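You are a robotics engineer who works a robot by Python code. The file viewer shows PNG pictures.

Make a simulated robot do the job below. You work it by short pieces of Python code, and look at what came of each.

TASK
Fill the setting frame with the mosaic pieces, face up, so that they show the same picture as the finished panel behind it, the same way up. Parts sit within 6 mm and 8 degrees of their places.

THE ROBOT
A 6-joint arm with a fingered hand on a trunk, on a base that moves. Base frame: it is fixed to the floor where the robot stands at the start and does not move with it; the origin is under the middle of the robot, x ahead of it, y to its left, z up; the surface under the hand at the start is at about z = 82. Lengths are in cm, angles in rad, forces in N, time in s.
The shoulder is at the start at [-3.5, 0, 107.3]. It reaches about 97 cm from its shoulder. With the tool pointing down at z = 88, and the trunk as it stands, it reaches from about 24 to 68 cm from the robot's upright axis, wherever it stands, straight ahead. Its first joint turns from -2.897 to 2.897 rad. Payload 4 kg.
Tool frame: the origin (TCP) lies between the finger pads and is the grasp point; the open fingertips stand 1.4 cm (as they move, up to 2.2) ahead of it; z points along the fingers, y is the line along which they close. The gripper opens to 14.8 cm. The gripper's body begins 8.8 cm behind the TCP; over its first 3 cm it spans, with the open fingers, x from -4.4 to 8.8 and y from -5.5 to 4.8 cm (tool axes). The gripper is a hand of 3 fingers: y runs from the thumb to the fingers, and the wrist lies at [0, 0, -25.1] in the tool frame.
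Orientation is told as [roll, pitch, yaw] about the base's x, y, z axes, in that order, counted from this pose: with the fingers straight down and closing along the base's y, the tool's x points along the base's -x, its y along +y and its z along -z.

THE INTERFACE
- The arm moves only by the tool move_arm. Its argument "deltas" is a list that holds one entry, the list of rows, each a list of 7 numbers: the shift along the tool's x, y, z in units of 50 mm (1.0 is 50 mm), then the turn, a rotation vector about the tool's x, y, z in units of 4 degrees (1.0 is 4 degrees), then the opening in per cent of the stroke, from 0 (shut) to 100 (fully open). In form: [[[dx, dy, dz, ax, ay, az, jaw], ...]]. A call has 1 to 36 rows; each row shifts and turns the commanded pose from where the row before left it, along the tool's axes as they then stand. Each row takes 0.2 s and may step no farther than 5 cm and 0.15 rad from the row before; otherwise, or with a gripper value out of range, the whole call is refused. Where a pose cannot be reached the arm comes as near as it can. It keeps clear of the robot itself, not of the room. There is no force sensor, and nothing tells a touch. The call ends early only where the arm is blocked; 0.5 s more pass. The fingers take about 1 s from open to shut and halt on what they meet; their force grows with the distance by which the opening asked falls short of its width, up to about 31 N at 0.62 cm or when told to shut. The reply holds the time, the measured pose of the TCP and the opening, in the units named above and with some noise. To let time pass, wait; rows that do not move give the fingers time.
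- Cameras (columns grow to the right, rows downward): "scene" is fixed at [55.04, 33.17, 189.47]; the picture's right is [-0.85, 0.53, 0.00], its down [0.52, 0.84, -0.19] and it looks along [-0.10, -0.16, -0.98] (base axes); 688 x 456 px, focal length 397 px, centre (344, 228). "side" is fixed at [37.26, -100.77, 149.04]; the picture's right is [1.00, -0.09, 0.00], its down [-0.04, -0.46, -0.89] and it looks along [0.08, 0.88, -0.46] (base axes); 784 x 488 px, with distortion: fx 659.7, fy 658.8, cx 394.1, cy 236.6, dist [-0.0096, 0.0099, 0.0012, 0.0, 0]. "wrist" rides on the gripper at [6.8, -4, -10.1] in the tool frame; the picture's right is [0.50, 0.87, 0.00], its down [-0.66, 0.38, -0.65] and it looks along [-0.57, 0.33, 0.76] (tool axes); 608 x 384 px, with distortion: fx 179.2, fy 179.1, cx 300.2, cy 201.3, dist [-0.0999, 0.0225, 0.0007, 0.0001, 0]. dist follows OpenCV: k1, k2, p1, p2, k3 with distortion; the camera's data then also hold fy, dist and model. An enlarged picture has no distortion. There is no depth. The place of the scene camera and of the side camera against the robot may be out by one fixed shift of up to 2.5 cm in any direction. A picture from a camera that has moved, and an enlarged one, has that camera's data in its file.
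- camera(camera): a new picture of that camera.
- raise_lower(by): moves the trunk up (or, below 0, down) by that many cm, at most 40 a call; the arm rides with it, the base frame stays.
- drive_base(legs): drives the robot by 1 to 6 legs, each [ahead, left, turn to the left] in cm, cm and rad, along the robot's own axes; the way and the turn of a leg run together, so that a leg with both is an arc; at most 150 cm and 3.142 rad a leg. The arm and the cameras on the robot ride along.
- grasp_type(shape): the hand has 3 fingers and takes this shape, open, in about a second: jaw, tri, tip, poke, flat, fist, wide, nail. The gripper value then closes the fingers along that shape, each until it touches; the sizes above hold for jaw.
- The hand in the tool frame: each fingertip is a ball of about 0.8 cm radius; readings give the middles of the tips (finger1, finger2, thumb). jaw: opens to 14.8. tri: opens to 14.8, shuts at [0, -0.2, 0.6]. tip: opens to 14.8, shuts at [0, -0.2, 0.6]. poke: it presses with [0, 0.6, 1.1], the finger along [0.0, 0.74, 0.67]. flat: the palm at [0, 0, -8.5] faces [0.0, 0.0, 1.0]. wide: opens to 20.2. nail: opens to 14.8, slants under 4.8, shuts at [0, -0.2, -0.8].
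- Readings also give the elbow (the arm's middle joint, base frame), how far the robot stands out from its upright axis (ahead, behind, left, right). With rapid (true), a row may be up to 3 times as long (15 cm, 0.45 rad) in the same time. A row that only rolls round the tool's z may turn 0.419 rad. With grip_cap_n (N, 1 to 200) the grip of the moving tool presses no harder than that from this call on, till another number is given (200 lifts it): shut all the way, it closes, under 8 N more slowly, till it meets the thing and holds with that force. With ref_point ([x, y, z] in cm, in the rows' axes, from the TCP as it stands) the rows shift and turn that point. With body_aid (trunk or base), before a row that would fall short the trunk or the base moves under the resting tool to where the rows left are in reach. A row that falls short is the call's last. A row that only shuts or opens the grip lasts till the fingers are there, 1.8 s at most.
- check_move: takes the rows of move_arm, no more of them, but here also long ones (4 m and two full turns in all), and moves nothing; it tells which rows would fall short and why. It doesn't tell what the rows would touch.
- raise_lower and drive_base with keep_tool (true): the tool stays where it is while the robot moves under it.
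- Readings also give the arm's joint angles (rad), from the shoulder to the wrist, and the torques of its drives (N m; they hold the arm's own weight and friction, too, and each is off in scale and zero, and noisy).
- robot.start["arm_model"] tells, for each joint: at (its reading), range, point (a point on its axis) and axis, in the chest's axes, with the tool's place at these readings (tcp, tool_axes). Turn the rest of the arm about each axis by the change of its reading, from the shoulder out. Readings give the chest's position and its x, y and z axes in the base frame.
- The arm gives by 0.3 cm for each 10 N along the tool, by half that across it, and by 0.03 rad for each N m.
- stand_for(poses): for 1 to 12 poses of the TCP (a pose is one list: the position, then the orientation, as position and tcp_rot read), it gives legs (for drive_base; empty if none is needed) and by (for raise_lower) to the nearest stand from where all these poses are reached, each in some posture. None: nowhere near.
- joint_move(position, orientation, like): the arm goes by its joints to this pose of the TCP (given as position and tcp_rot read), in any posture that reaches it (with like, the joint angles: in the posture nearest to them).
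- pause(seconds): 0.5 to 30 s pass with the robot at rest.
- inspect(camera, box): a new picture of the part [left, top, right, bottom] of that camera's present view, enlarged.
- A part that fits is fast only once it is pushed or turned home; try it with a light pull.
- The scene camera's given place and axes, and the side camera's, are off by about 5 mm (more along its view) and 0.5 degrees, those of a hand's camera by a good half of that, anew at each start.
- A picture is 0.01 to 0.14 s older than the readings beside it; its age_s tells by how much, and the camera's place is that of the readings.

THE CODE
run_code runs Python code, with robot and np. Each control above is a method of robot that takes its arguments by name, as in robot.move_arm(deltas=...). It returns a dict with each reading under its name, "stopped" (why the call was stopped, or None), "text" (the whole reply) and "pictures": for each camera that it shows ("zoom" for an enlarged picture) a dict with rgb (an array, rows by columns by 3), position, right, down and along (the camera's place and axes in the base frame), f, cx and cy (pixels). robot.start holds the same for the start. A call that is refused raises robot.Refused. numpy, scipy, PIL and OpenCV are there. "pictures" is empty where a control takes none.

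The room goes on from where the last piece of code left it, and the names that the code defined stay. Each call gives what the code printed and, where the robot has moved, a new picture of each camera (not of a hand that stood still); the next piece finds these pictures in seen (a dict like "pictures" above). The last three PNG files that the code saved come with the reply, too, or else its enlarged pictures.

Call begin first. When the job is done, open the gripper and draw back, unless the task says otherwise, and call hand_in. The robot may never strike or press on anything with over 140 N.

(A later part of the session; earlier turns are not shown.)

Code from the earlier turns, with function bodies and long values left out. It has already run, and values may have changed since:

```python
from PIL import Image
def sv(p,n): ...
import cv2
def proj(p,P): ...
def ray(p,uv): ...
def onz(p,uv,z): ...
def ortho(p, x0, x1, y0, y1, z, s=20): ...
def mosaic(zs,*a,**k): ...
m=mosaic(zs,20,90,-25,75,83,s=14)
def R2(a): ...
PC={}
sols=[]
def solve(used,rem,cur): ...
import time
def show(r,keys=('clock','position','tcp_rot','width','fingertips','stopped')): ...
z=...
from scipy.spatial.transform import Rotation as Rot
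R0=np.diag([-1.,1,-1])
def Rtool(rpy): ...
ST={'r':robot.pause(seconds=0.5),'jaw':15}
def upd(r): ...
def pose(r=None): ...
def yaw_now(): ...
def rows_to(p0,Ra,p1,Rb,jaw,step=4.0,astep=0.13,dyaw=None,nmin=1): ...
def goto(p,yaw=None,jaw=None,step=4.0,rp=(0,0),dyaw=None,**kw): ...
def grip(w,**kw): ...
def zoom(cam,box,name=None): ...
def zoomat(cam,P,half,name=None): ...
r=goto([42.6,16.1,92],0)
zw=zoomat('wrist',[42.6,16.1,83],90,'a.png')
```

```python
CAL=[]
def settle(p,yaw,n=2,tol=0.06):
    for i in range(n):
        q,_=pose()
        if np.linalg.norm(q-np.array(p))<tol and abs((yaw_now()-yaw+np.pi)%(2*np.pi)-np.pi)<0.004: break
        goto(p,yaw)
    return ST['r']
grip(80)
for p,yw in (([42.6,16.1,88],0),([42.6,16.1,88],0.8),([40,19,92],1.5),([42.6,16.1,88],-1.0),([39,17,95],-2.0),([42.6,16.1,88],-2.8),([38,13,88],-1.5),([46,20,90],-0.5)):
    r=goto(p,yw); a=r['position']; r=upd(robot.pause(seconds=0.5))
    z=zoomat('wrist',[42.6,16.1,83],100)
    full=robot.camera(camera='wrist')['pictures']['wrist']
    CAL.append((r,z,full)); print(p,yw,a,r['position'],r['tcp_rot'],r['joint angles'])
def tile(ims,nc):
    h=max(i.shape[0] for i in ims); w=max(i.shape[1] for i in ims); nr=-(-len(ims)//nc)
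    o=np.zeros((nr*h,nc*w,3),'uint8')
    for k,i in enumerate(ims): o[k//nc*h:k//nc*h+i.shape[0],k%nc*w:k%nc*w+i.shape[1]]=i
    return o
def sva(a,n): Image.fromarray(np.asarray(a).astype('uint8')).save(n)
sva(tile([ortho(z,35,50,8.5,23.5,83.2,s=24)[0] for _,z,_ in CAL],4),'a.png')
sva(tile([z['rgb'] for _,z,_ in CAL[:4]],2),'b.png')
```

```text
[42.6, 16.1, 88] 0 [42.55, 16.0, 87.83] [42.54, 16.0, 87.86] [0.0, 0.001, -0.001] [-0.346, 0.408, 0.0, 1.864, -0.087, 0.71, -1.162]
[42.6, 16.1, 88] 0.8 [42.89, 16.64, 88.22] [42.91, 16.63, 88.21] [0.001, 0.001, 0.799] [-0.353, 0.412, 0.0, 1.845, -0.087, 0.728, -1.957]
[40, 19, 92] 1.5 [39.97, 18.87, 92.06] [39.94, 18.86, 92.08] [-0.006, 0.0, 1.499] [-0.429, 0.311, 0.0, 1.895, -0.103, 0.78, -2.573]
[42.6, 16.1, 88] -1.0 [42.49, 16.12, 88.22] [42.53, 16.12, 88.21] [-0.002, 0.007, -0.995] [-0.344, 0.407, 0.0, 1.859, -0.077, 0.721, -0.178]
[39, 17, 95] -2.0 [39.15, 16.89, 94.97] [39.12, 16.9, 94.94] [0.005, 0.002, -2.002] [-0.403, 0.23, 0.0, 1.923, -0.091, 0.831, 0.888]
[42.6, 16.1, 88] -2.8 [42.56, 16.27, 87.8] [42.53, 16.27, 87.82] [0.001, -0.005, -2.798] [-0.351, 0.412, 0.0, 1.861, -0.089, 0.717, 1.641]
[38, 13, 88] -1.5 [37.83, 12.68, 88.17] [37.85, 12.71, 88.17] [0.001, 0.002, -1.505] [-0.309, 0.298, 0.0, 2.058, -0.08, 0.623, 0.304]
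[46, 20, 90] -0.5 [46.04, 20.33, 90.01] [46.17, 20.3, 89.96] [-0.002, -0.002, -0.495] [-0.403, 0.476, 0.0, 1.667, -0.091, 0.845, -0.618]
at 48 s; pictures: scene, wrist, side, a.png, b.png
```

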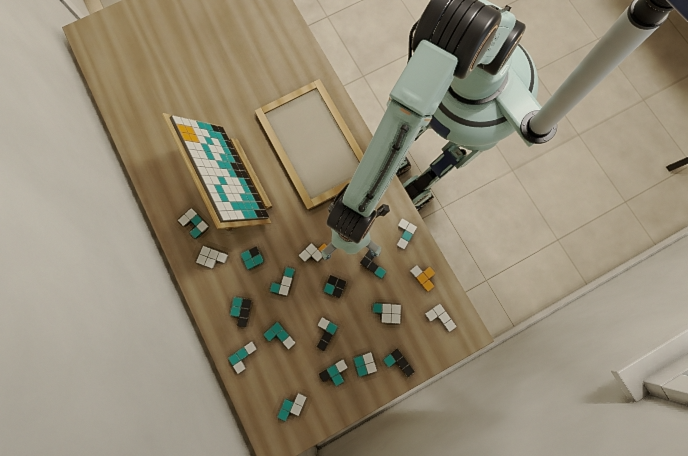

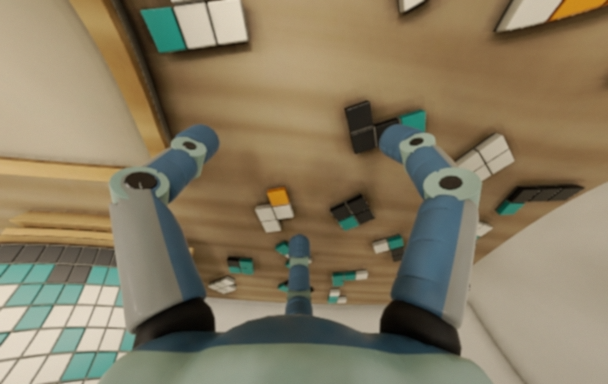

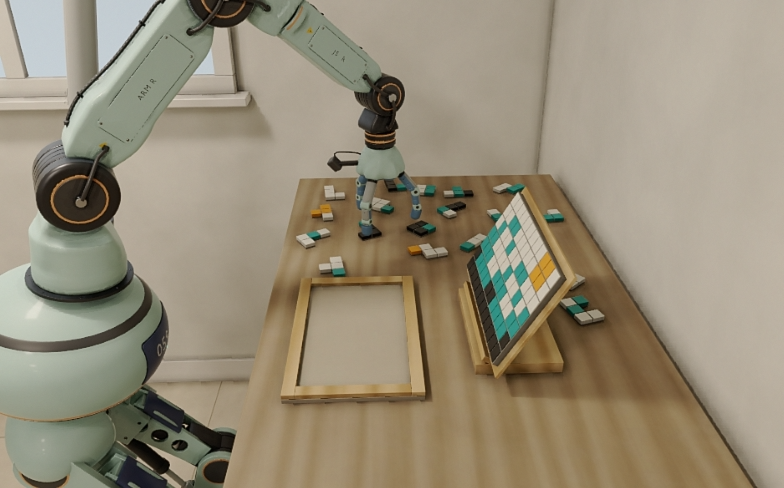

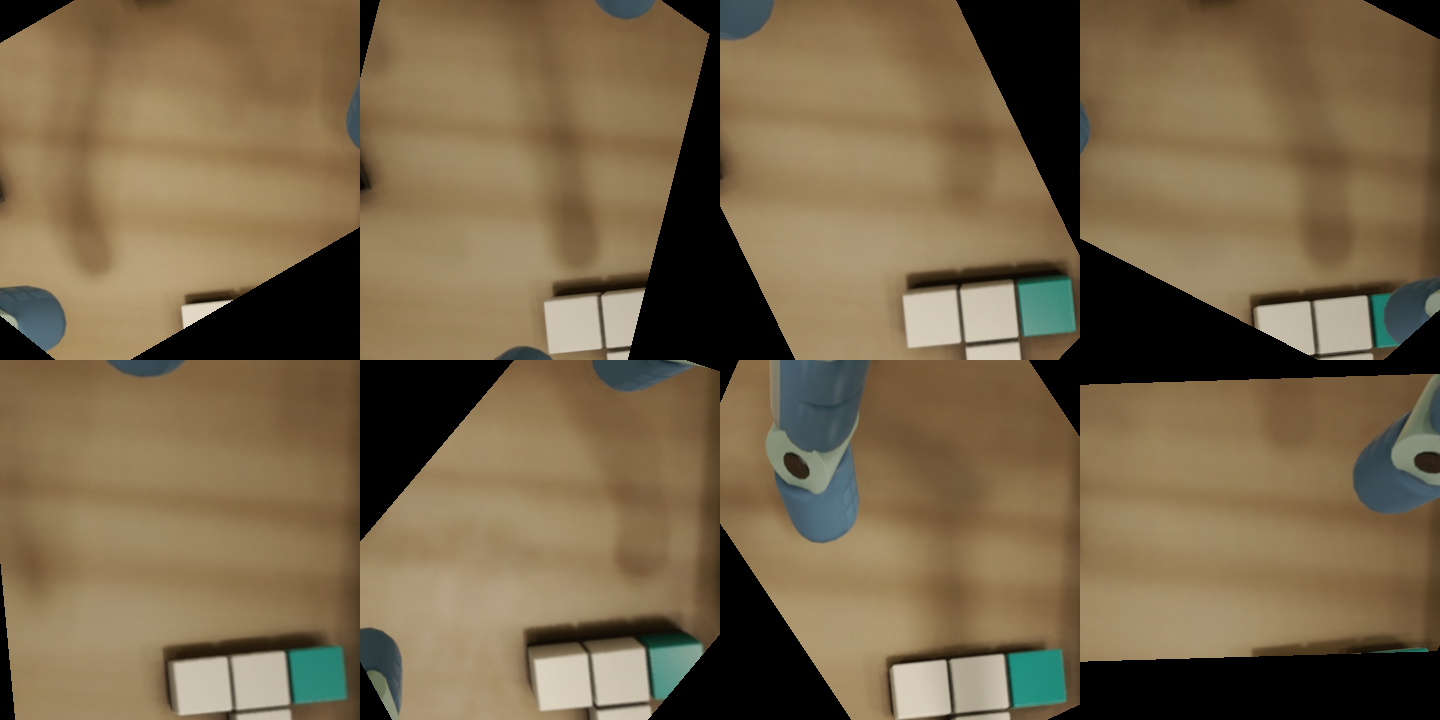

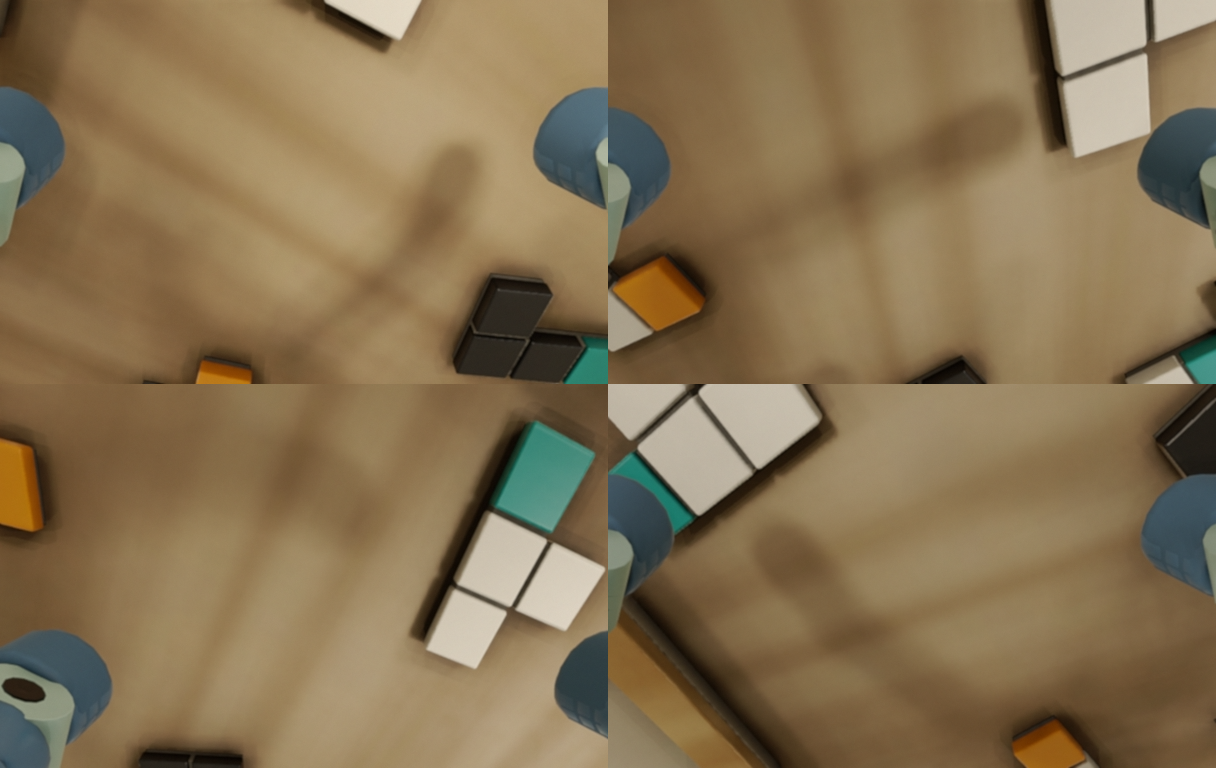

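```python
r=goto([40,10,100],0); r=goto([30,-35,105],-0.8); show(r)
def scene_map(cxs=(200,290,380,470),cys=(105,165,225,285,345,405)):
    return [robot.inspect(camera='scene',box=[cx-57,cy-38,cx+57,cy+38])['pictures']['zoom'] for cx in cxs for cy in cys]
zs2=scene_map()
m2=mosaic(zs2,20,90,-25,75,83,s=14)
sva(np.abs(m2.astype(int)-m).clip(0,80)*3,'a.png'); sva(m2,'b.png')
```

```text
{'clock': 52.0, 'position': [30.28, -34.74, 105.61], 'tcp_rot': [-0.002, 0.002, -0.798], 'width': 11.57, 'fingertips': [[5.83, 3.27, 0.6], [-5.77, 3.31, 0.61], [-0.02, -6.73, 0.65]], 'stopped': None}
at 52 s; pictures: scene, wrist, side, a.png, b.png
```

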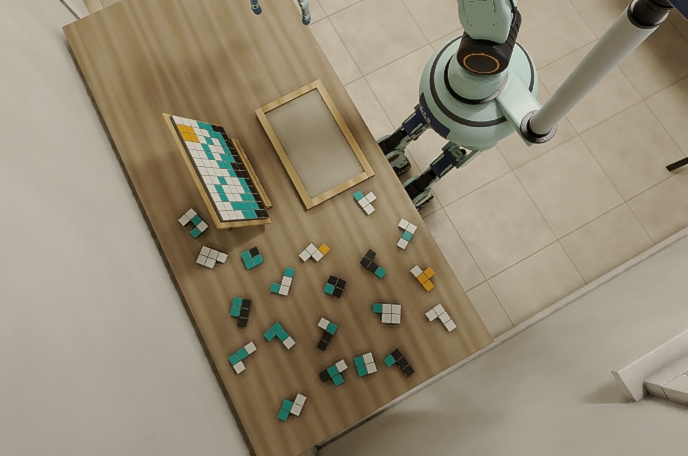

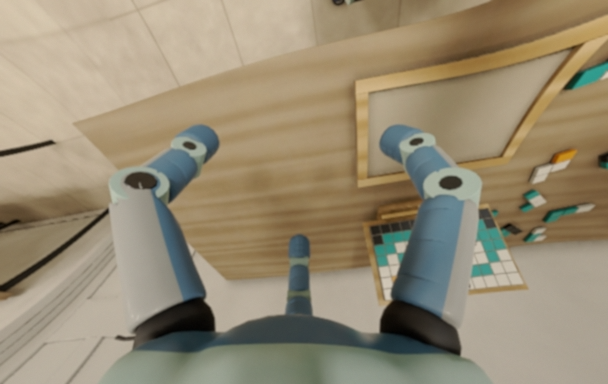

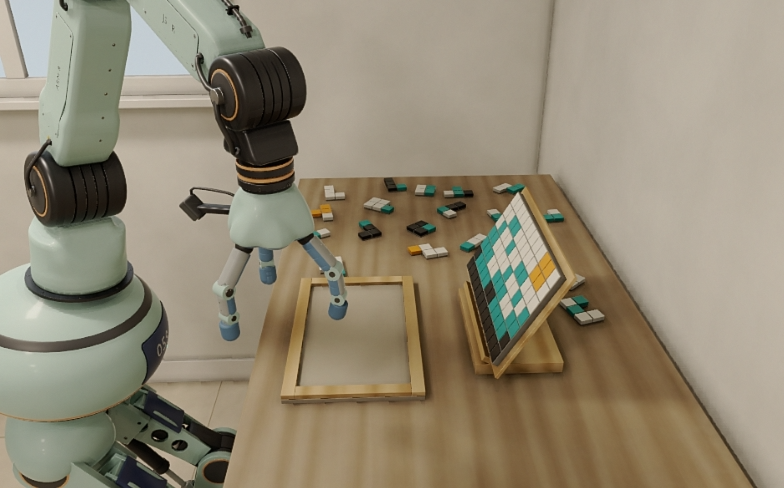

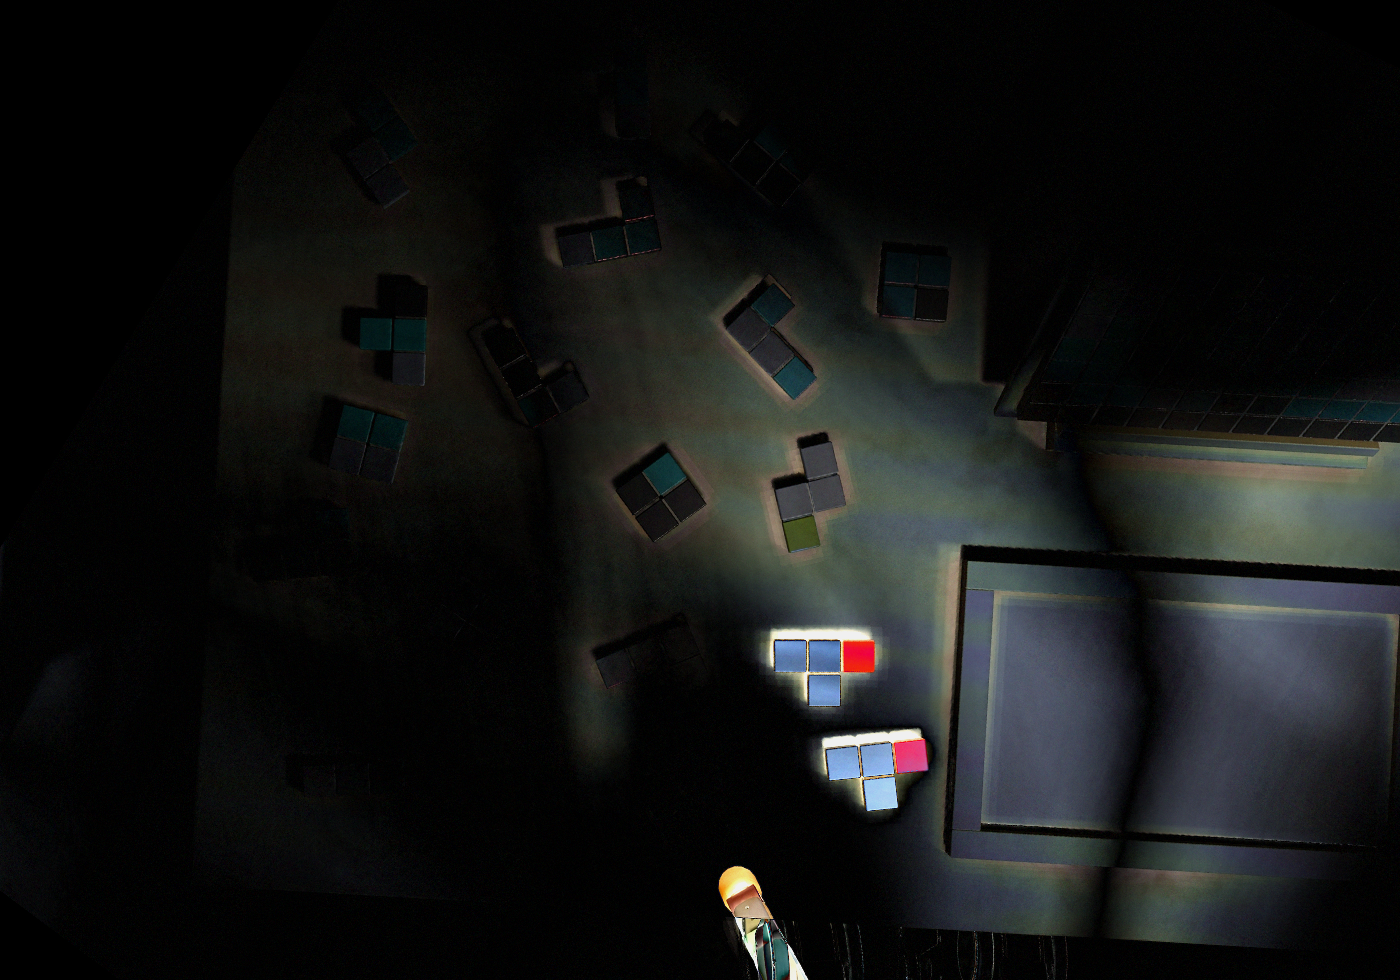

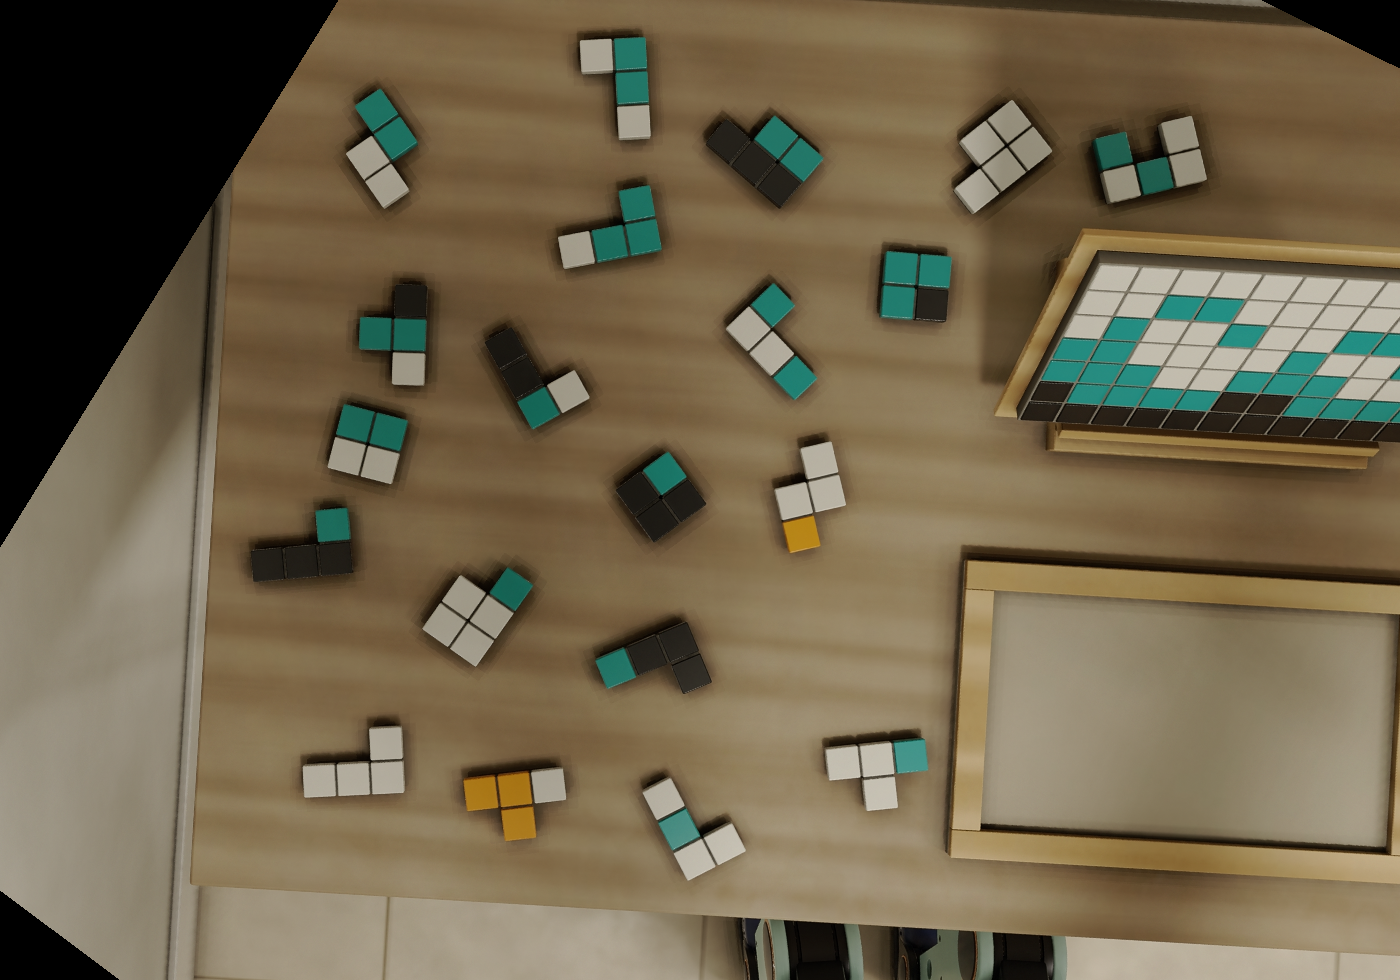

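```python
from scipy.optimize import least_squares
from scipy import ndimage as ndi
GEO=dict(pitch=2.4,a=1.15,ht=0.8,rr=0.08,zt=83.2)
CC={'scene':np.zeros(6),'side':np.zeros(6),'wrist':np.zeros(6)}
def corr(p,c):
    Rm=np.stack([p['right'],p['down'],p['along']],1)
    U,_,Vt=np.linalg.svd(Rm); Rm=U@Vt
    Rn=Rm@Rot.from_rotvec(c[3:]).as_matrix(); q=dict(p)
    q['position']=p['position']+Rm@c[:3]; q['right'],q['down'],q['along']=Rn.T
    return q
DIRS=np.array([[1,0],[0,1],[-1,0],[0,-1]])
def Rz(a): return np.array([[np.cos(a),-np.sin(a),0],[np.sin(a),np.cos(a),0],[0,0,1.]])
def cellsof(k,geo=GEO):
    g=PC[k]['g']; return (g-g.mean(0))*geo['pitch']
def classmaps(im):
    f=im.astype('float32'); R,G,B=f[...,0],f[...,1],f[...,2]; mx=f.max(-1)+1e-3; mn=f.min(-1); s=(mx-mn)/mx
    sg=lambda x:1/(1+np.exp(-np.clip(x,-30,30)))
    W=sg((0.185-s)/0.015)*sg((mx-105)/8)*sg((R-G+3)/2)
    T=sg(((G-R)/mx-0.25)/0.04)*sg(((G-B)/mx+0.04)/0.02)
    K=sg((72-mx)/6)*sg((0.42-s)/0.04)*sg((R-B+8)/3)
    O=sg((s-0.74)/0.03)*sg((R-G-12)/4)*sg((mx-100)/8)
    return dict(W=W,T=T,K=K,O=O)
def coarse(p,k,c,a,z,rng=1.5,arng=0.2,s=10):
    L=6.5+rng; im,ok=ortho(p,c[0]-L,c[0]+L,c[1]-L,c[1]+L,z,s)
    cm=classmaps(im); cm={q:ndi.gaussian_filter(ndi.uniform_filter(v*ok,int(1.9*s)),1.5) for q,v in cm.items()}
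    anyc=sum(cm.values()); g=PC[k]['g']; gs={tuple(x) for x in g}
    out=np.array(sorted({tuple(x+d) for x in g for d in DIRS}-gs)); out=(out-g.mean(0))*GEO['pitch']
    d=np.arange(-rng,rng+1e-6,0.1); DX,DY=np.meshgrid(d,d,indexing='ij'); best=(-9,)
    for aa in a+np.arange(-arng,arng+1e-6,0.025):
        sc=0
        for q,col in zip(cellsof(k)@R2(aa).T,PC[k]['col']):
            sc=sc+ndi.map_coordinates(cm[col],[(L-q[0]-DX)*s-.5,(L-q[1]-DY)*s-.5],order=1)
        sc=sc/len(g); i=np.unravel_index(np.argmax(sc),sc.shape)
        if sc[i]>best[0]: best=(sc[i],np.array([c[0]+DX[i],c[1]+DY[i]]),aa)
    return best
def edgepts(E,t,Rp,cam,geo):
    # E rows: gx,gy (centred grid), nx,ny, s, bottom
    n=E[:,2:4]; tg=np.stack([-n[:,1],n[:,0]],1)
    xy=E[:,:2]*geo['pitch']+n*geo['a']+tg*E[:,4:5]
    P=np.column_stack([xy,-geo['ht']*E[:,5]])
    cl=Rp.T@(cam-t); v=cl-P; vn=(v[:,:2]*n).sum(1); th=np.arctan2(-vn,v[:,2])
    top=E[:,5]==0; r=geo['rr']
    P[top,:2]+=n[top]*(r*(np.cos(th[top])-1))[:,None]; P[top,2]+=r*(np.sin(th[top])-1)
    return P@Rp.T+t
def measure(p,k,t,Rp,win=0.25,geo=GEO,ext_only=False,tops_only=False):
    g=PC[k]['g']; gs={tuple(x) for x in g}; gc=g-g.mean(0); cl=Rp.T@(p['position']-t); E=[];cols=[]
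    for x,xc,col in zip(g,gc,PC[k]['col']):
        for d in DIRS:
            v=cl-np.append(xc*geo['pitch']+d*geo['a'],0); th=np.arctan2(v[:2]@d,v[2]); ext=tuple(x+d) not in gs
            if th>0.03 and (not ext or tops_only): continue
            if ext_only and not ext: continue
            for s in (-0.55,0,0.55): E.append([*xc,*d,s,float(th>0.0)]); cols.append(col)
    E=np.array(E); im=np.asarray(p['rgb']).astype('float32'); h,w=im.shape[:2]
    E1=E.copy(); E1[:,4]+=0.25
    P=edgepts(E,t,Rp,p['position'],geo); uv=proj(p,P); tv=proj(p,edgepts(E1,t,Rp,p['position'],geo))-uv
    nv=np.stack([-tv[:,1],tv[:,0]],1); nv/=np.linalg.norm(nv,axis=1)[:,None]
    o=proj(p,P+0.1*np.column_stack([E[:,2:4],np.zeros(len(E))])@Rp.T)-uv; nv*=np.sign((o*nv).sum(1))[:,None]
    sc=p['f']/((P-p['position'])@p['along']); res=[]
    for i in range(len(E)):
        W_=max(win*sc[i],2.0); ds=np.arange(-W_-0.15*sc[i]-2,W_+2.01,0.5)
        pts=uv[i]+ds[:,None,None]*nv[i]+np.linspace(-1,1,7)[None,:,None]*tv[i]-0.5
        if pts.min()<1 or pts[...,0].max()>w-2 or pts[...,1].max()>h-2: continue
        pr=cv2.remap(im,pts[...,0].astype('float32'),pts[...,1].astype('float32'),cv2.INTER_LINEAR).mean(1)
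        ins=pr[:4].mean(0)
        if classmaps(ins[None])[cols[i]][0]<0.25: continue
        gr=ndi.gaussian_filter1d(pr,1.6,axis=0,order=1)*2
        if cols[i]=='W': e=-gr[:,2]*0.7-gr[:,1]*0.3
        elif cols[i]=='T': e=-(gr[:,1]*0.5+gr[:,2]*0.5-gr[:,0]*0.7)
        elif cols[i]=='O': e=-(gr[:,0]-gr[:,2])
        else: e=gr[:,0]*1.0-gr[:,2]*0.6
        e=np.where(np.abs(ds)<=W_,e,-9); j=int(np.argmax(e))
        if e[j]<(1.5 if cols[i]=='K' else 4) or e[j-1]==-9 or e[j+1]==-9: continue
        out=pr[min(j+6,len(pr)-1)]
        if out[2]>out[0]+12 and out[2]>out[1]+3: continue
        dj=0.5*(e[j-1]-e[j+1])/(e[j-1]-2*e[j]+e[j+1]-1e-9)
        res.append([*E[i],*(uv[i]+(ds[j]+dj*0.5)*nv[i]),*nv[i],sc[i],0.4 if cols[i]=='K' else 1.0])
    return np.array(res).reshape(-1,12)
def eres(p,M,t,Rp,geo=GEO):
    if len(M)==0: return np.zeros(0)
    return ((proj(p,edgepts(M[:,:6],t,Rp,p['position'],geo))-M[:,6:8])*M[:,8:10]).sum(1)/M[:,10]*M[:,11]
def fit3(ps,k,c,a,z,freez=False,wins=(0.35,0.2,0.12),**kw):
    x=np.array([c[0],c[1],a,z],float)
    for win in wins:
        Ms=[measure(p,k,x[[0,1,3]],Rz(x[2]),win,**kw) for p in ps]
        f=lambda x:np.concatenate([eres(p,M,x[[0,1,3]],Rz(x[2])) for p,M in zip(ps,Ms)]+[[(x[3]-z)*(0.02 if freez else 30)]])
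        x=least_squares(f,x,loss='soft_l1',f_scale=0.02).x
    rr=f(x); return x,Ms,np.median(np.abs(rr))*1.5,len(rr)-1
def overlay(p,k,t,Rp,M=None,crop=True,up=1,im=None):
    im=np.ascontiguousarray(np.asarray(p['rgb']).astype('uint8')).copy() if im is None else im
    if up!=1: im=cv2.resize(im,None,fx=up,fy=up,interpolation=cv2.INTER_CUBIC)
    al=[]
    for c in cellsof(k):
        q=np.array([[c[0]+sx*GEO['a'],c[1]+sy*GEO['a'],0] for sx,sy in((1,1),(1,-1),(-1,-1),(-1,1))])@Rp.T+t
        uv=proj(p,q)*up-0.5; al.append(uv); cv2.polylines(im,[np.round(uv*16).astype('int32')],True,(255,0,0),1,cv2.LINE_AA,4)
    if M is not None:
        for m_ in M: cv2.circle(im,tuple(np.round((m_[6:8]*up-0.5)*16).astype(int)),24,(0,0,255),-1,cv2.LINE_AA,4)
    if crop:
        al=np.concatenate(al); lo=np.maximum(al.min(0)-25*up,0).astype(int); hi=(al.max(0)+25*up).astype(int); im=im[lo[1]:hi[1],lo[0]:hi[0]]
    return im
PC[17]['c']=np.array([35.1,12.4]); PC[17]['a']=0.1
def bestview(zs,P):
    def mg(p):
        u,v=proj(p,P); h,w=p['rgb'].shape[:2]; return min(u,v,w-u,h-v)
    return max(zs,key=mg)
ims=[]
for k in PC:
    p=bestview(zs2,np.append(PC[k]['c'],83.2))
    s_,c,a=coarse(p,k,PC[k]['c'],PC[k]['a'],83.2,0.8,0.1)
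    x,Ms,e,n=fit3([p],k,c,a,83.2); PC[k]['c']=x[:2]; PC[k]['a']=x[2]
    print(k,round(s_,2),c.round(2),x.round(3),round(e,3),n); ims.append(overlay(p,k,x[[0,1,3]],Rz(x[2]),Ms[0]))
sva(tile(ims,5),'a.png')
```

```text
1 0.92 [79.36 47.65] [79.406 47.715  0.601 83.2  ] 0.023 42
2 0.97 [84.26 30.5 ] [8.4276e+01 3.0485e+01 5.3000e-02 8.3200e+01] 0.026 39
3 0.87 [78.57 19.97] [78.724 20.161 -0.717 83.2  ] 0.014 36
4 0.76 [78.86  3.66] [78.918  3.549  0.671 83.2  ] 0.034 47
5 0.79 [78.39 -7.23] [78.365 -7.22   0.233 83.2  ] 0.034 45
6 0.97 [73.26 30.98] [73.312 30.969  0.18  83.2  ] 0.04 39
7 0.97 [69.57  9.64] [69.505  9.605 -0.088 83.2  ] 0.02 28
8 0.92 [65.56 19.88] [65.628 19.855  0.766 83.2  ] 0.037 42
9 0.92 [66.06 46.28] [ 6.6082e+01  4.6317e+01 -5.4000e-02  8.3200e+01] 0.028 30
10 0.88 [62.67 36.88] [62.731 36.866  0.508 83.2  ] 0.026 42
11 0.93 [58.24 48.71] [58.279 48.735 -0.255 83.2  ] 0.026 42
12 0.92 [54.45 27.8 ] [54.492 27.786  0.635 83.2  ] 0.02 35
13 0.95 [54.52 17.14] [54.485 17.109  0.231 83.2  ] 0.027 41
14 0.94 [50.54 52.88] [50.539 52.869  0.095 83.2  ] 0.025 37
15 0.88 [46.11 40.89] [46.103 40.946 -0.617 83.2  ] 0.039 45
16 0.94 [42.85 28.  ] [42.812 27.972  0.408 83.2  ] 0.023 42
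17 0.96 [35.2 12.3] [35.158 12.331  0.103 83.2  ] 0.02 28
18 0.93 [35.04 49.2 ] [3.4994e+01 4.9146e+01 5.3000e-02 8.3200e+01] 0.028 34
19 0.95 [33.05 38.1 ] [33.016 38.144  0.113 83.2  ] 0.027 35
20 0.93 [30.55 25.63] [30.53  25.684  0.474 83.2  ] 0.017 36
at 52 s; pictures: a.png
```

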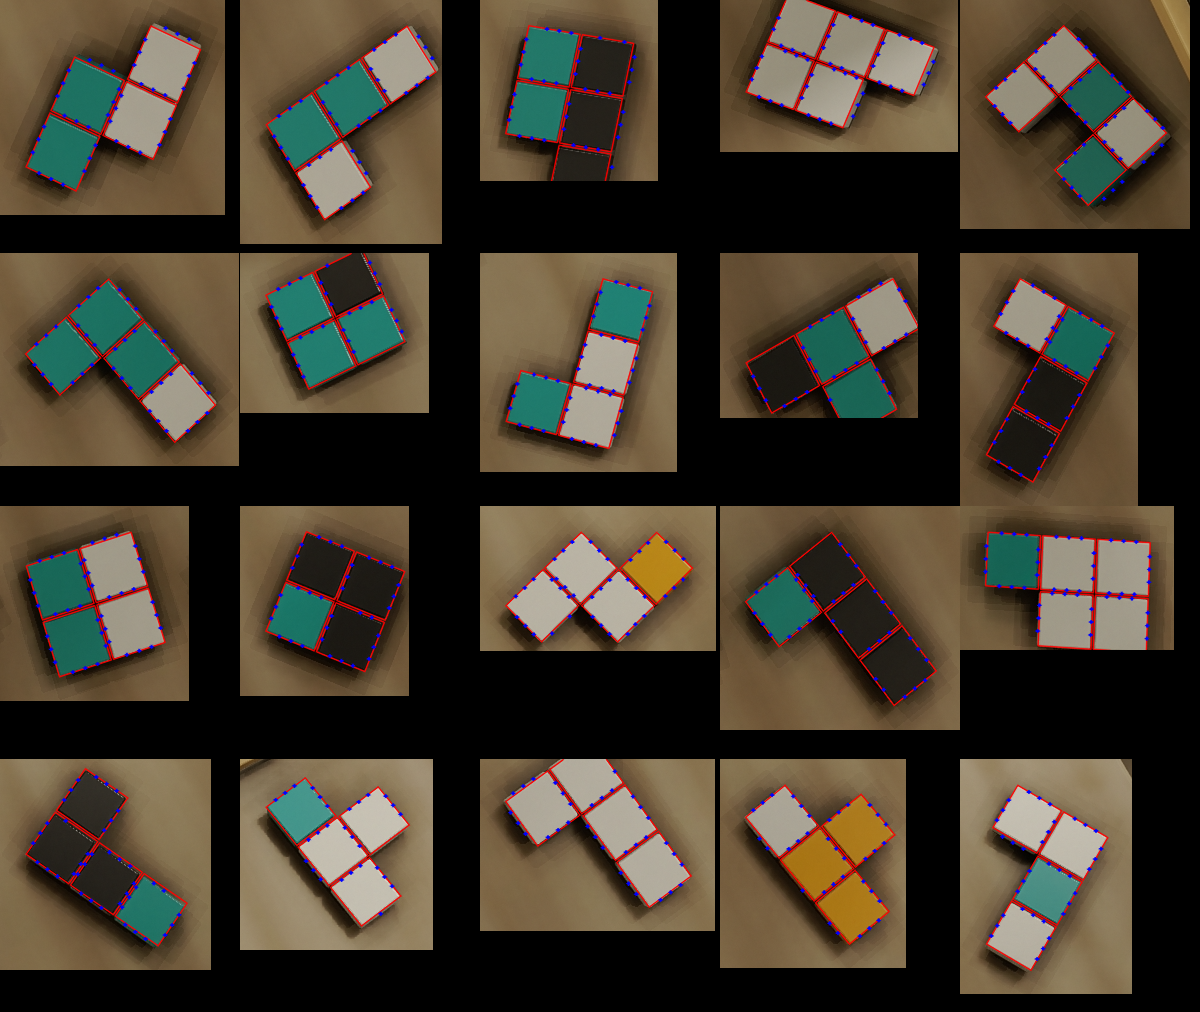

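```python
np.set_printoptions(suppress=True,precision=3,linewidth=150)
goto([30,-20,115],-0.8)
goto([25,-45,115],-0.8)
sd=[zoom('side',[cx-65,cy-40,cx+65,cy+40]) for cx in (345,430,515) for cy in (205,245)]+[zoom('side',[510,260,640,341])]
sdF=[zoom('side',[cx-65,cy-40,cx+65,cy+40]) for cx in (320,390) for cy in (295,335,375)]
scF=[zoom('scene',[cx-57,cy-38,cx+57,cy+38]) for cx in (290,340) for cy in (105,145,185)]
goto([35,0,105],-0.5)
CAL=[]
for k,z,yw in ((13,89,0),(13,88,-1.5),(13,90,-3.0),(13,88,1.2),(15,88,1.0),(15,89,-0.6),(15,88,-2.2),(19,88,-3.0),(19,90,-1.4),(19,88,0.3),(20,88,1.3),(20,94,-0.4),(17,88,-1.0),(17,89,-2.6),(17,88,0.5)):
    P=np.append(PC[k]['c'],z); r=goto(P,dyaw=yw-yaw_now(),yaw=yw); r=upd(robot.pause(seconds=0.5))
    zz=zoomat('wrist',np.append(PC[k]['c'],83.2),80); zw=zoom('wrist',[120,20,480,247])
    CAL.append((k,r,zz,zw))
goto([35,10,100],0)
sva(tile([ortho(z,PC[k]['c'][0]-6,PC[k]['c'][0]+6,PC[k]['c'][1]-6,PC[k]['c'][1]+6,83.2,s=20)[0] for k,_,z,_ in CAL],5),'a.png')
sva(ortho(sd[0],25,55,10,60,83.2,20)[0],'b.png')
```

```text
at 112 s; pictures: scene, wrist, side, a.png, b.png
```

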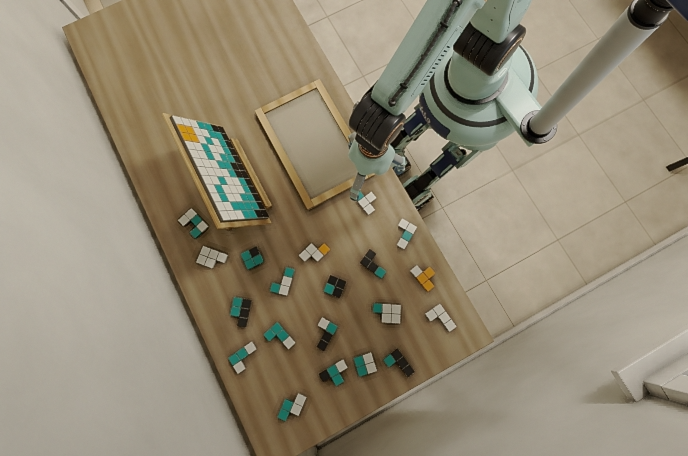

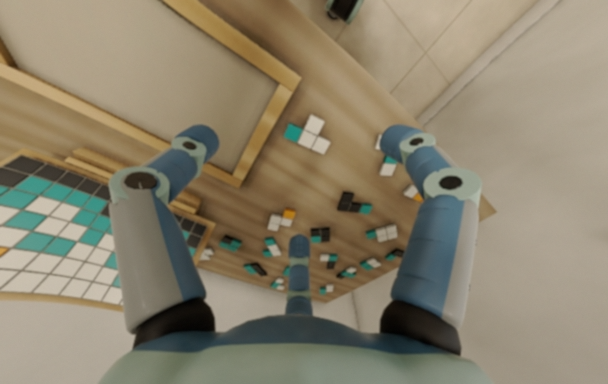

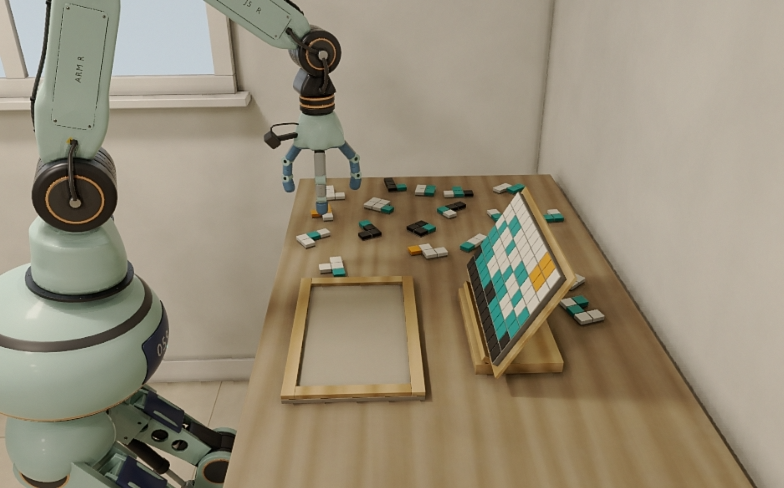

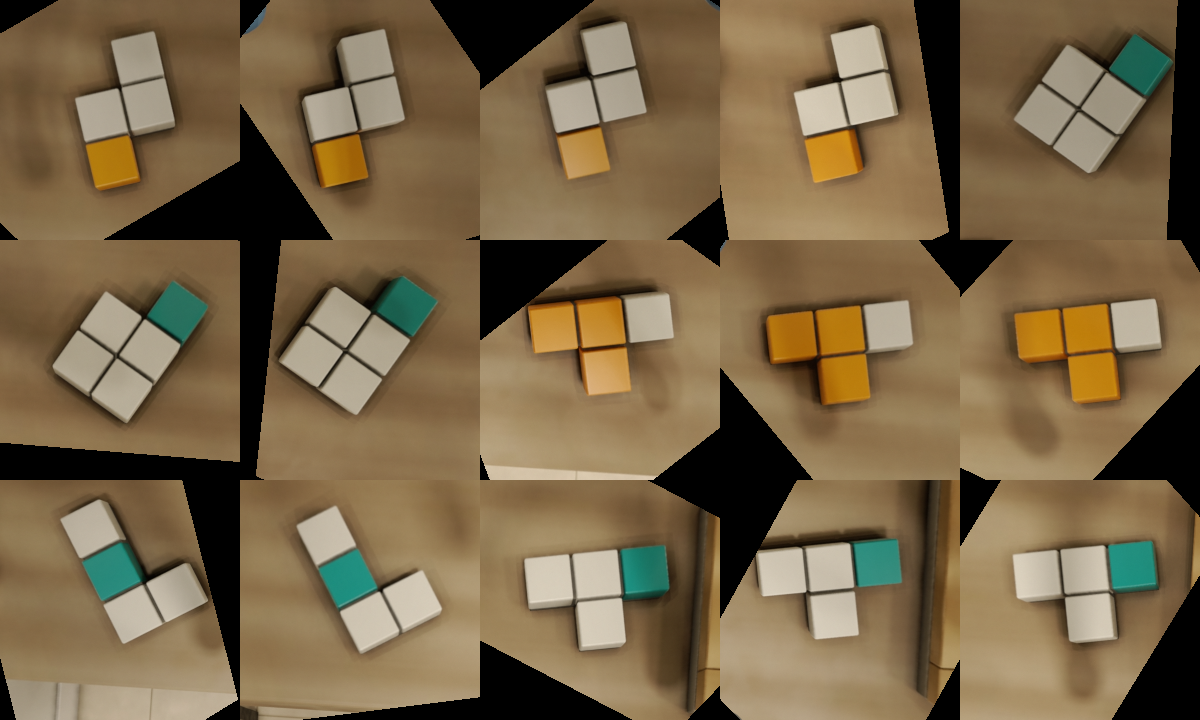

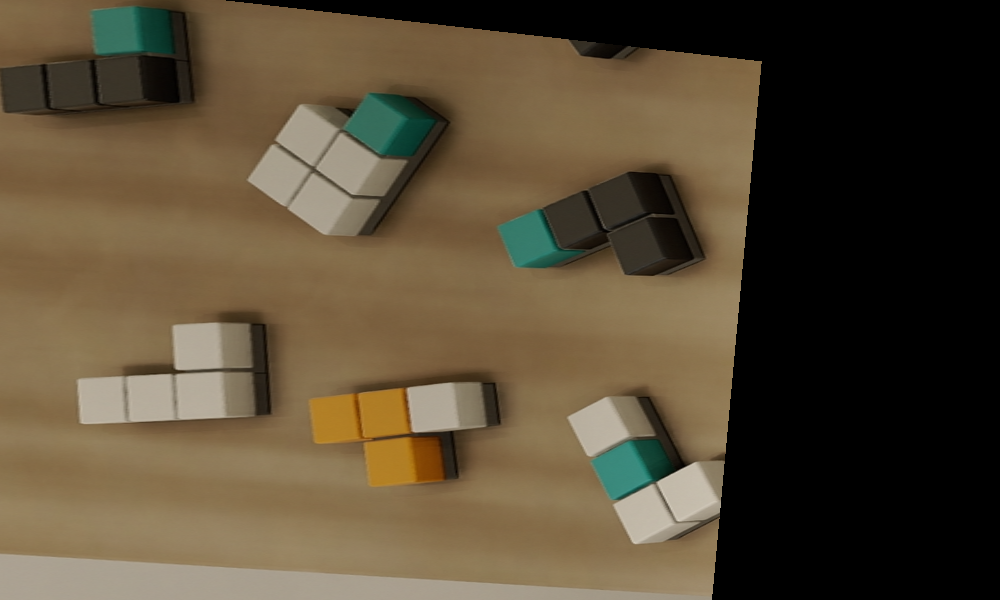

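```python
def inview(p,P,mg=30):
    u,v=proj(p,P); h,w=p['rgb'].shape[:2]; return ((P-p['position'])@p['along']>0) and min(u,v,w-u,h-v)>mg
OBS=[]  # cam,pic,k,M,viewindex
def addobs(cam,p,k,vi,rng=1.5):
    s_,c,a=coarse(p,k,PC[k]['c'],PC[k]['a'],83.2 if cam!='side' else 82.9,rng,0.05)
    if s_<0.6: return
    x,Ms,e,n=fit3([p],k,c,a,83.2,wins=(0.4,0.25,0.15))
    if n>=15 and e<0.07: OBS.append([cam,p,k,Ms[0],vi]); return x,e,n
for k in PC:
    P=np.append(PC[k]['c'],83.2)
    addobs('scene',bestview(zs2,P),k,-1,0.3)
    p=bestview(sd,P)
    if k in (17,20,19,18,15,16,13,12,14,11,9,10,1,5) and inview(p,P,20): print('side',k,addobs('side',p,k,-1,3.0))
for vi,(k,r,zz,zw) in enumerate(CAL):
    print('wrist',k,addobs('wrist',zz,k,vi))
print(len(OBS))
```

```text
side 1 (array([80.851, 51.101,  0.614, 83.2  ]), np.float64(0.03658216933942209), 32)
side 5 (array([79.816, -4.789,  0.242, 83.2  ]), np.float64(0.04517150450719653), 35)
side 9 (array([67.275, 49.52 , -0.042, 83.2  ]), np.float64(0.02418492570117437), 28)
side 10 (array([63.884, 39.85 ,  0.501, 83.2  ]), np.float64(0.018192140208691168), 25)
side 11 (array([59.343, 51.847, -0.251, 83.2  ]), np.float64(0.0473523355449022), 29)
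side 12 (array([55.516, 30.659,  0.608, 83.2  ]), np.float64(0.035790642505145145), 26)
side 13 (array([55.468, 19.763,  0.233, 83.2  ]), np.float64(0.019937146961396104), 32)
side 14 (array([51.451, 56.016,  0.108, 83.2  ]), np.float64(0.030002959822427427), 32)
side 15 (array([47.003, 43.815, -0.606, 83.2  ]), np.float64(0.03182887506138205), 36)
side 16 (array([43.684, 30.701,  0.392, 83.2  ]), np.float64(0.033897582497516704), 28)
side 17 (array([35.879, 14.684,  0.103, 83.2  ]), np.float64(0.03575915397752416), 33)
side 18 (array([35.752, 51.932,  0.05 , 83.2  ]), np.float64(0.015883766366767457), 31)
side 19 (array([33.735, 40.8  ,  0.116, 83.2  ]), np.float64(0.02080845513924872), 33)
side 20 (array([31.203, 28.165,  0.479, 83.2  ]), np.float64(0.02106728251498693), 31)
wrist 13 (array([55.009, 16.869,  0.222, 83.2  ]), np.float64(0.03196483685548617), 36)
wrist 13 (array([55.09 , 17.347,  0.23 , 83.2  ]), np.float64(0.02962889834091821), 36)
wrist 13 (array([55.424, 17.269,  0.22 , 83.2  ]), np.float64(0.03545047701116939), 30)
wrist 13 (array([55.287, 16.935,  0.222, 83.2  ]), np.float64(0.0335898913053462), 42)
wrist 15 (array([47.114, 40.444, -0.618, 83.2  ]), np.float64(0.03374687948814145), 45)
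wrist 15 (array([46.782, 40.509, -0.621, 83.2  ]), np.float64(0.030311852431429153), 45)
wrist 15 (array([47.001, 41.027, -0.625, 83.2  ]), np.float64(0.02199438658360683), 39)
wrist 19 None
wrist 19 (array([33.919, 38.037,  0.115, 83.2  ]), np.float64(0.041189956150771555), 39)
wrist 19 (array([34.014, 37.722,  0.108, 83.2  ]), np.float64(0.03302824540734532), 39)
wrist 20 (array([31.664, 25.335,  0.476, 83.2  ]), np.float64(0.0378168917367966), 39)
wrist 20 (array([31.361, 25.482,  0.467, 83.2  ]), np.float64(0.04816354112165364), 39)
wrist 17 (array([35.881, 12.421,  0.099, 83.2  ]), np.float64(0.02737435826544893), 39)
wrist 17 (array([36.186, 12.769,  0.106, 83.2  ]), np.float64(0.027777216758830717), 35)
wrist 17 (array([36.1  , 12.04 ,  0.089, 83.2  ]), np.float64(0.03593142460719085), 36)
48
at 112 s; pictures: none, as the robot has not moved
```

```python
ks=sorted(PC); nv=len(CAL)
def unpack(x):
    geo=dict(pitch=x[0],a=x[1],ht=x[2],rr=x[3],zt=x[4]); cc={'scene':x[5:11],'side':x[11:17],'wrist':x[17:23]}
    pp={k:x[23+3*i:26+3*i] for i,k in enumerate(ks)}; vv=x[23+3*len(ks):].reshape(-1,6); return geo,cc,pp,vv
def vpic(o,cc,vv):
    p=corr(o[1],cc[o[0]])
    if o[4]>=0: p=corr(p,vv[o[4]])
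    return p
def fres(x):
    geo,cc,pp,vv=unpack(x); out=[]
    for o in OBS:
        q=pp[o[2]]; out.append(eres(vpic(o,cc,vv),o[3],np.array([q[0],q[1],geo['zt']]),Rz(q[2]),geo)/0.02)
    out+=[cc['scene']/[2,2,2,.01,.01,.01],cc['side']/[2,2,2,.01,.01,.01],cc['wrist']/[.3,.3,.4,.006,.006,.006],(vv/[.03,.03,.03,.002,.002,.002]).ravel(),[(geo['rr']-0.08)/0.05]]
    return np.concatenate(out)
x=np.concatenate([[2.4,1.15,0.8,0.08,83.2],np.zeros(18)]+[[*PC[k]['c'],PC[k]['a']] for k in ks]+[np.zeros(6*nv)])
t0=time.time()
for it in range(3):
    x=least_squares(fres,x,loss='soft_l1' if it else 'linear',f_scale=1.5,x_scale='jac',max_nfev=12).x
    geo,cc,pp,vv=unpack(x); print(geo,cc,np.median(np.abs(fres(x)))*1.5*0.02,time.time()-t0)
    for o in OBS:
        q=pp[o[2]]; o[3]=measure(vpic(o,cc,vv),o[2],np.array([q[0],q[1],geo['zt']]),Rz(q[2]),0.15,geo)
print(vv)
```

```text
{'pitch': np.float64(2.398409520280292), 'a': np.float64(1.1098260195123804), 'ht': np.float64(0.7130627960713924), 'rr': np.float64(0.0642827511015217), 'zt': np.float64(83.25392582501364)} {'scene': array([-0.411,  0.84 ,  1.198,  0.003, -0.003,  0.003]), 'side': array([ 0.344,  1.152,  1.224, -0.   , -0.001,  0.006]), 'wrist': array([ 0.104,  0.164,  0.27 , -0.002, -0.001, -0.003])} 0.009487909929333226 9.815519094467163
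{'pitch': np.float64(2.399608386421528), 'a': np.float64(1.1096786256552496), 'ht': np.float64(0.7141468409379454), 'rr': np.float64(0.06719750542988441), 'zt': np.float64(83.26482709769436)} {'scene': array([-0.374,  0.841,  1.175,  0.003, -0.003,  0.003]), 'side': array([ 0.364,  1.136,  1.186, -0.   , -0.001,  0.006]), 'wrist': array([ 0.087,  0.175,  0.258, -0.001,  0.   , -0.003])} 0.009687576305596267 17.214807748794556
{'pitch': np.float64(2.3992839695068984), 'a': np.float64(1.1093927659115892), 'ht': np.float64(0.7151087070635889), 'rr': np.float64(0.06717580028403114), 'zt': np.float64(83.26671489924898)} {'scene': array([-0.379,  0.846,  1.181,  0.003, -0.003,  0.003]), 'side': array([ 0.36 ,  1.129,  1.194, -0.   , -0.001,  0.006]), 'wrist': array([ 0.086,  0.177,  0.257, -0.001,  0.   , -0.003])} 0.009836776760265243 22.25959801673889
[[ 0.006  0.021 -0.036 -0.001 -0.     0.   ]
 [-0.033  0.005  0.071 -0.001 -0.003 -0.   ]
 [-0.017 -0.013  0.005  0.001 -0.002  0.   ]
 [-0.033 -0.034  0.01   0.002 -0.002 -0.   ]
 [-0.005 -0.018 -0.001  0.001  0.    -0.   ]
 [ 0.067 -0.012 -0.039  0.001  0.002  0.001]
 [-0.009  0.021  0.027 -0.003 -0.     0.   ]
 [ 0.     0.    -0.    -0.    -0.     0.   ]
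 [ 0.004 -0.015  0.003  0.002 -0.     0.001]
 [-0.008 -0.017  0.018  0.001 -0.     0.   ]
 [-0.028  0.016 -0.011 -0.002 -0.003 -0.002]
 [ 0.016 -0.    -0.014  0.001  0.002  0.001]
 [ 0.016 -0.007  0.043  0.     0.001 -0.   ]
 [ 0.014  0.029 -0.016 -0.002  0.003 -0.001]
 [ 0.029  0.029 -0.035 -0.001  0.002  0.   ]]
at 112 s; pictures: none, as the robot has not moved
```

```python
GEO.update({k:float(v) for k,v in geo.items()}); GEO['pitch']=2.4; CC.update(cc)
for k in PC: PC[k]['c']=pp[k][:2].copy(); PC[k]['a']=float(pp[k][2])
def cz(cam,box): return corr(zoom(cam,box),CC[cam])
def camnow(cam): return corr(robot.camera(camera=cam)['pictures'][cam],CC[cam])
FIX={c:camnow(c) for c in('scene','side')}
def czat(cam,P,half=None):
    c=FIX[cam] if cam in FIX else camnow(cam); u,v=proj(c,np.array(P,float)); h,w=c['rgb'].shape[:2]
    half=half or {'scene':57,'side':65,'wrist':80}[cam]
    hh=half*h/w; u=np.clip(u,half,w-half); v=np.clip(v,hh,h-hh)
    return cz(cam,[u-half,v-hh,u+half,v+hh])
FW=[]
for p,yw in (([44,2,89],0),([44,2,89],-2.6),([34,2,89],-1.2),([33,-20,89],0.6),([33,-20,89],-1.8),([43,-21,89],-1.0),([43,-21,89],1.3)):
    goto(p,dyaw=yw-yaw_now(),yaw=yw); upd(robot.pause(seconds=0.5)); FW.append(cz('wrist',[160,50,440,227]))
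scFc=[corr(p,CC['scene']) for p in scF]; sdFc=[corr(p,CC['side']) for p in sdF]
sva(mosaic(scFc,25,55,-32,9,83.5,s=30),'a.png'); sva(mosaic(sdFc,25,55,-32,9,83.5,s=30),'b.png')
sva(tile([p['rgb'] for p in FW[:6]],2),'c.png')
```

```text
at 137 s; pictures: scene, wrist, side, a.png, b.png, c.png
```

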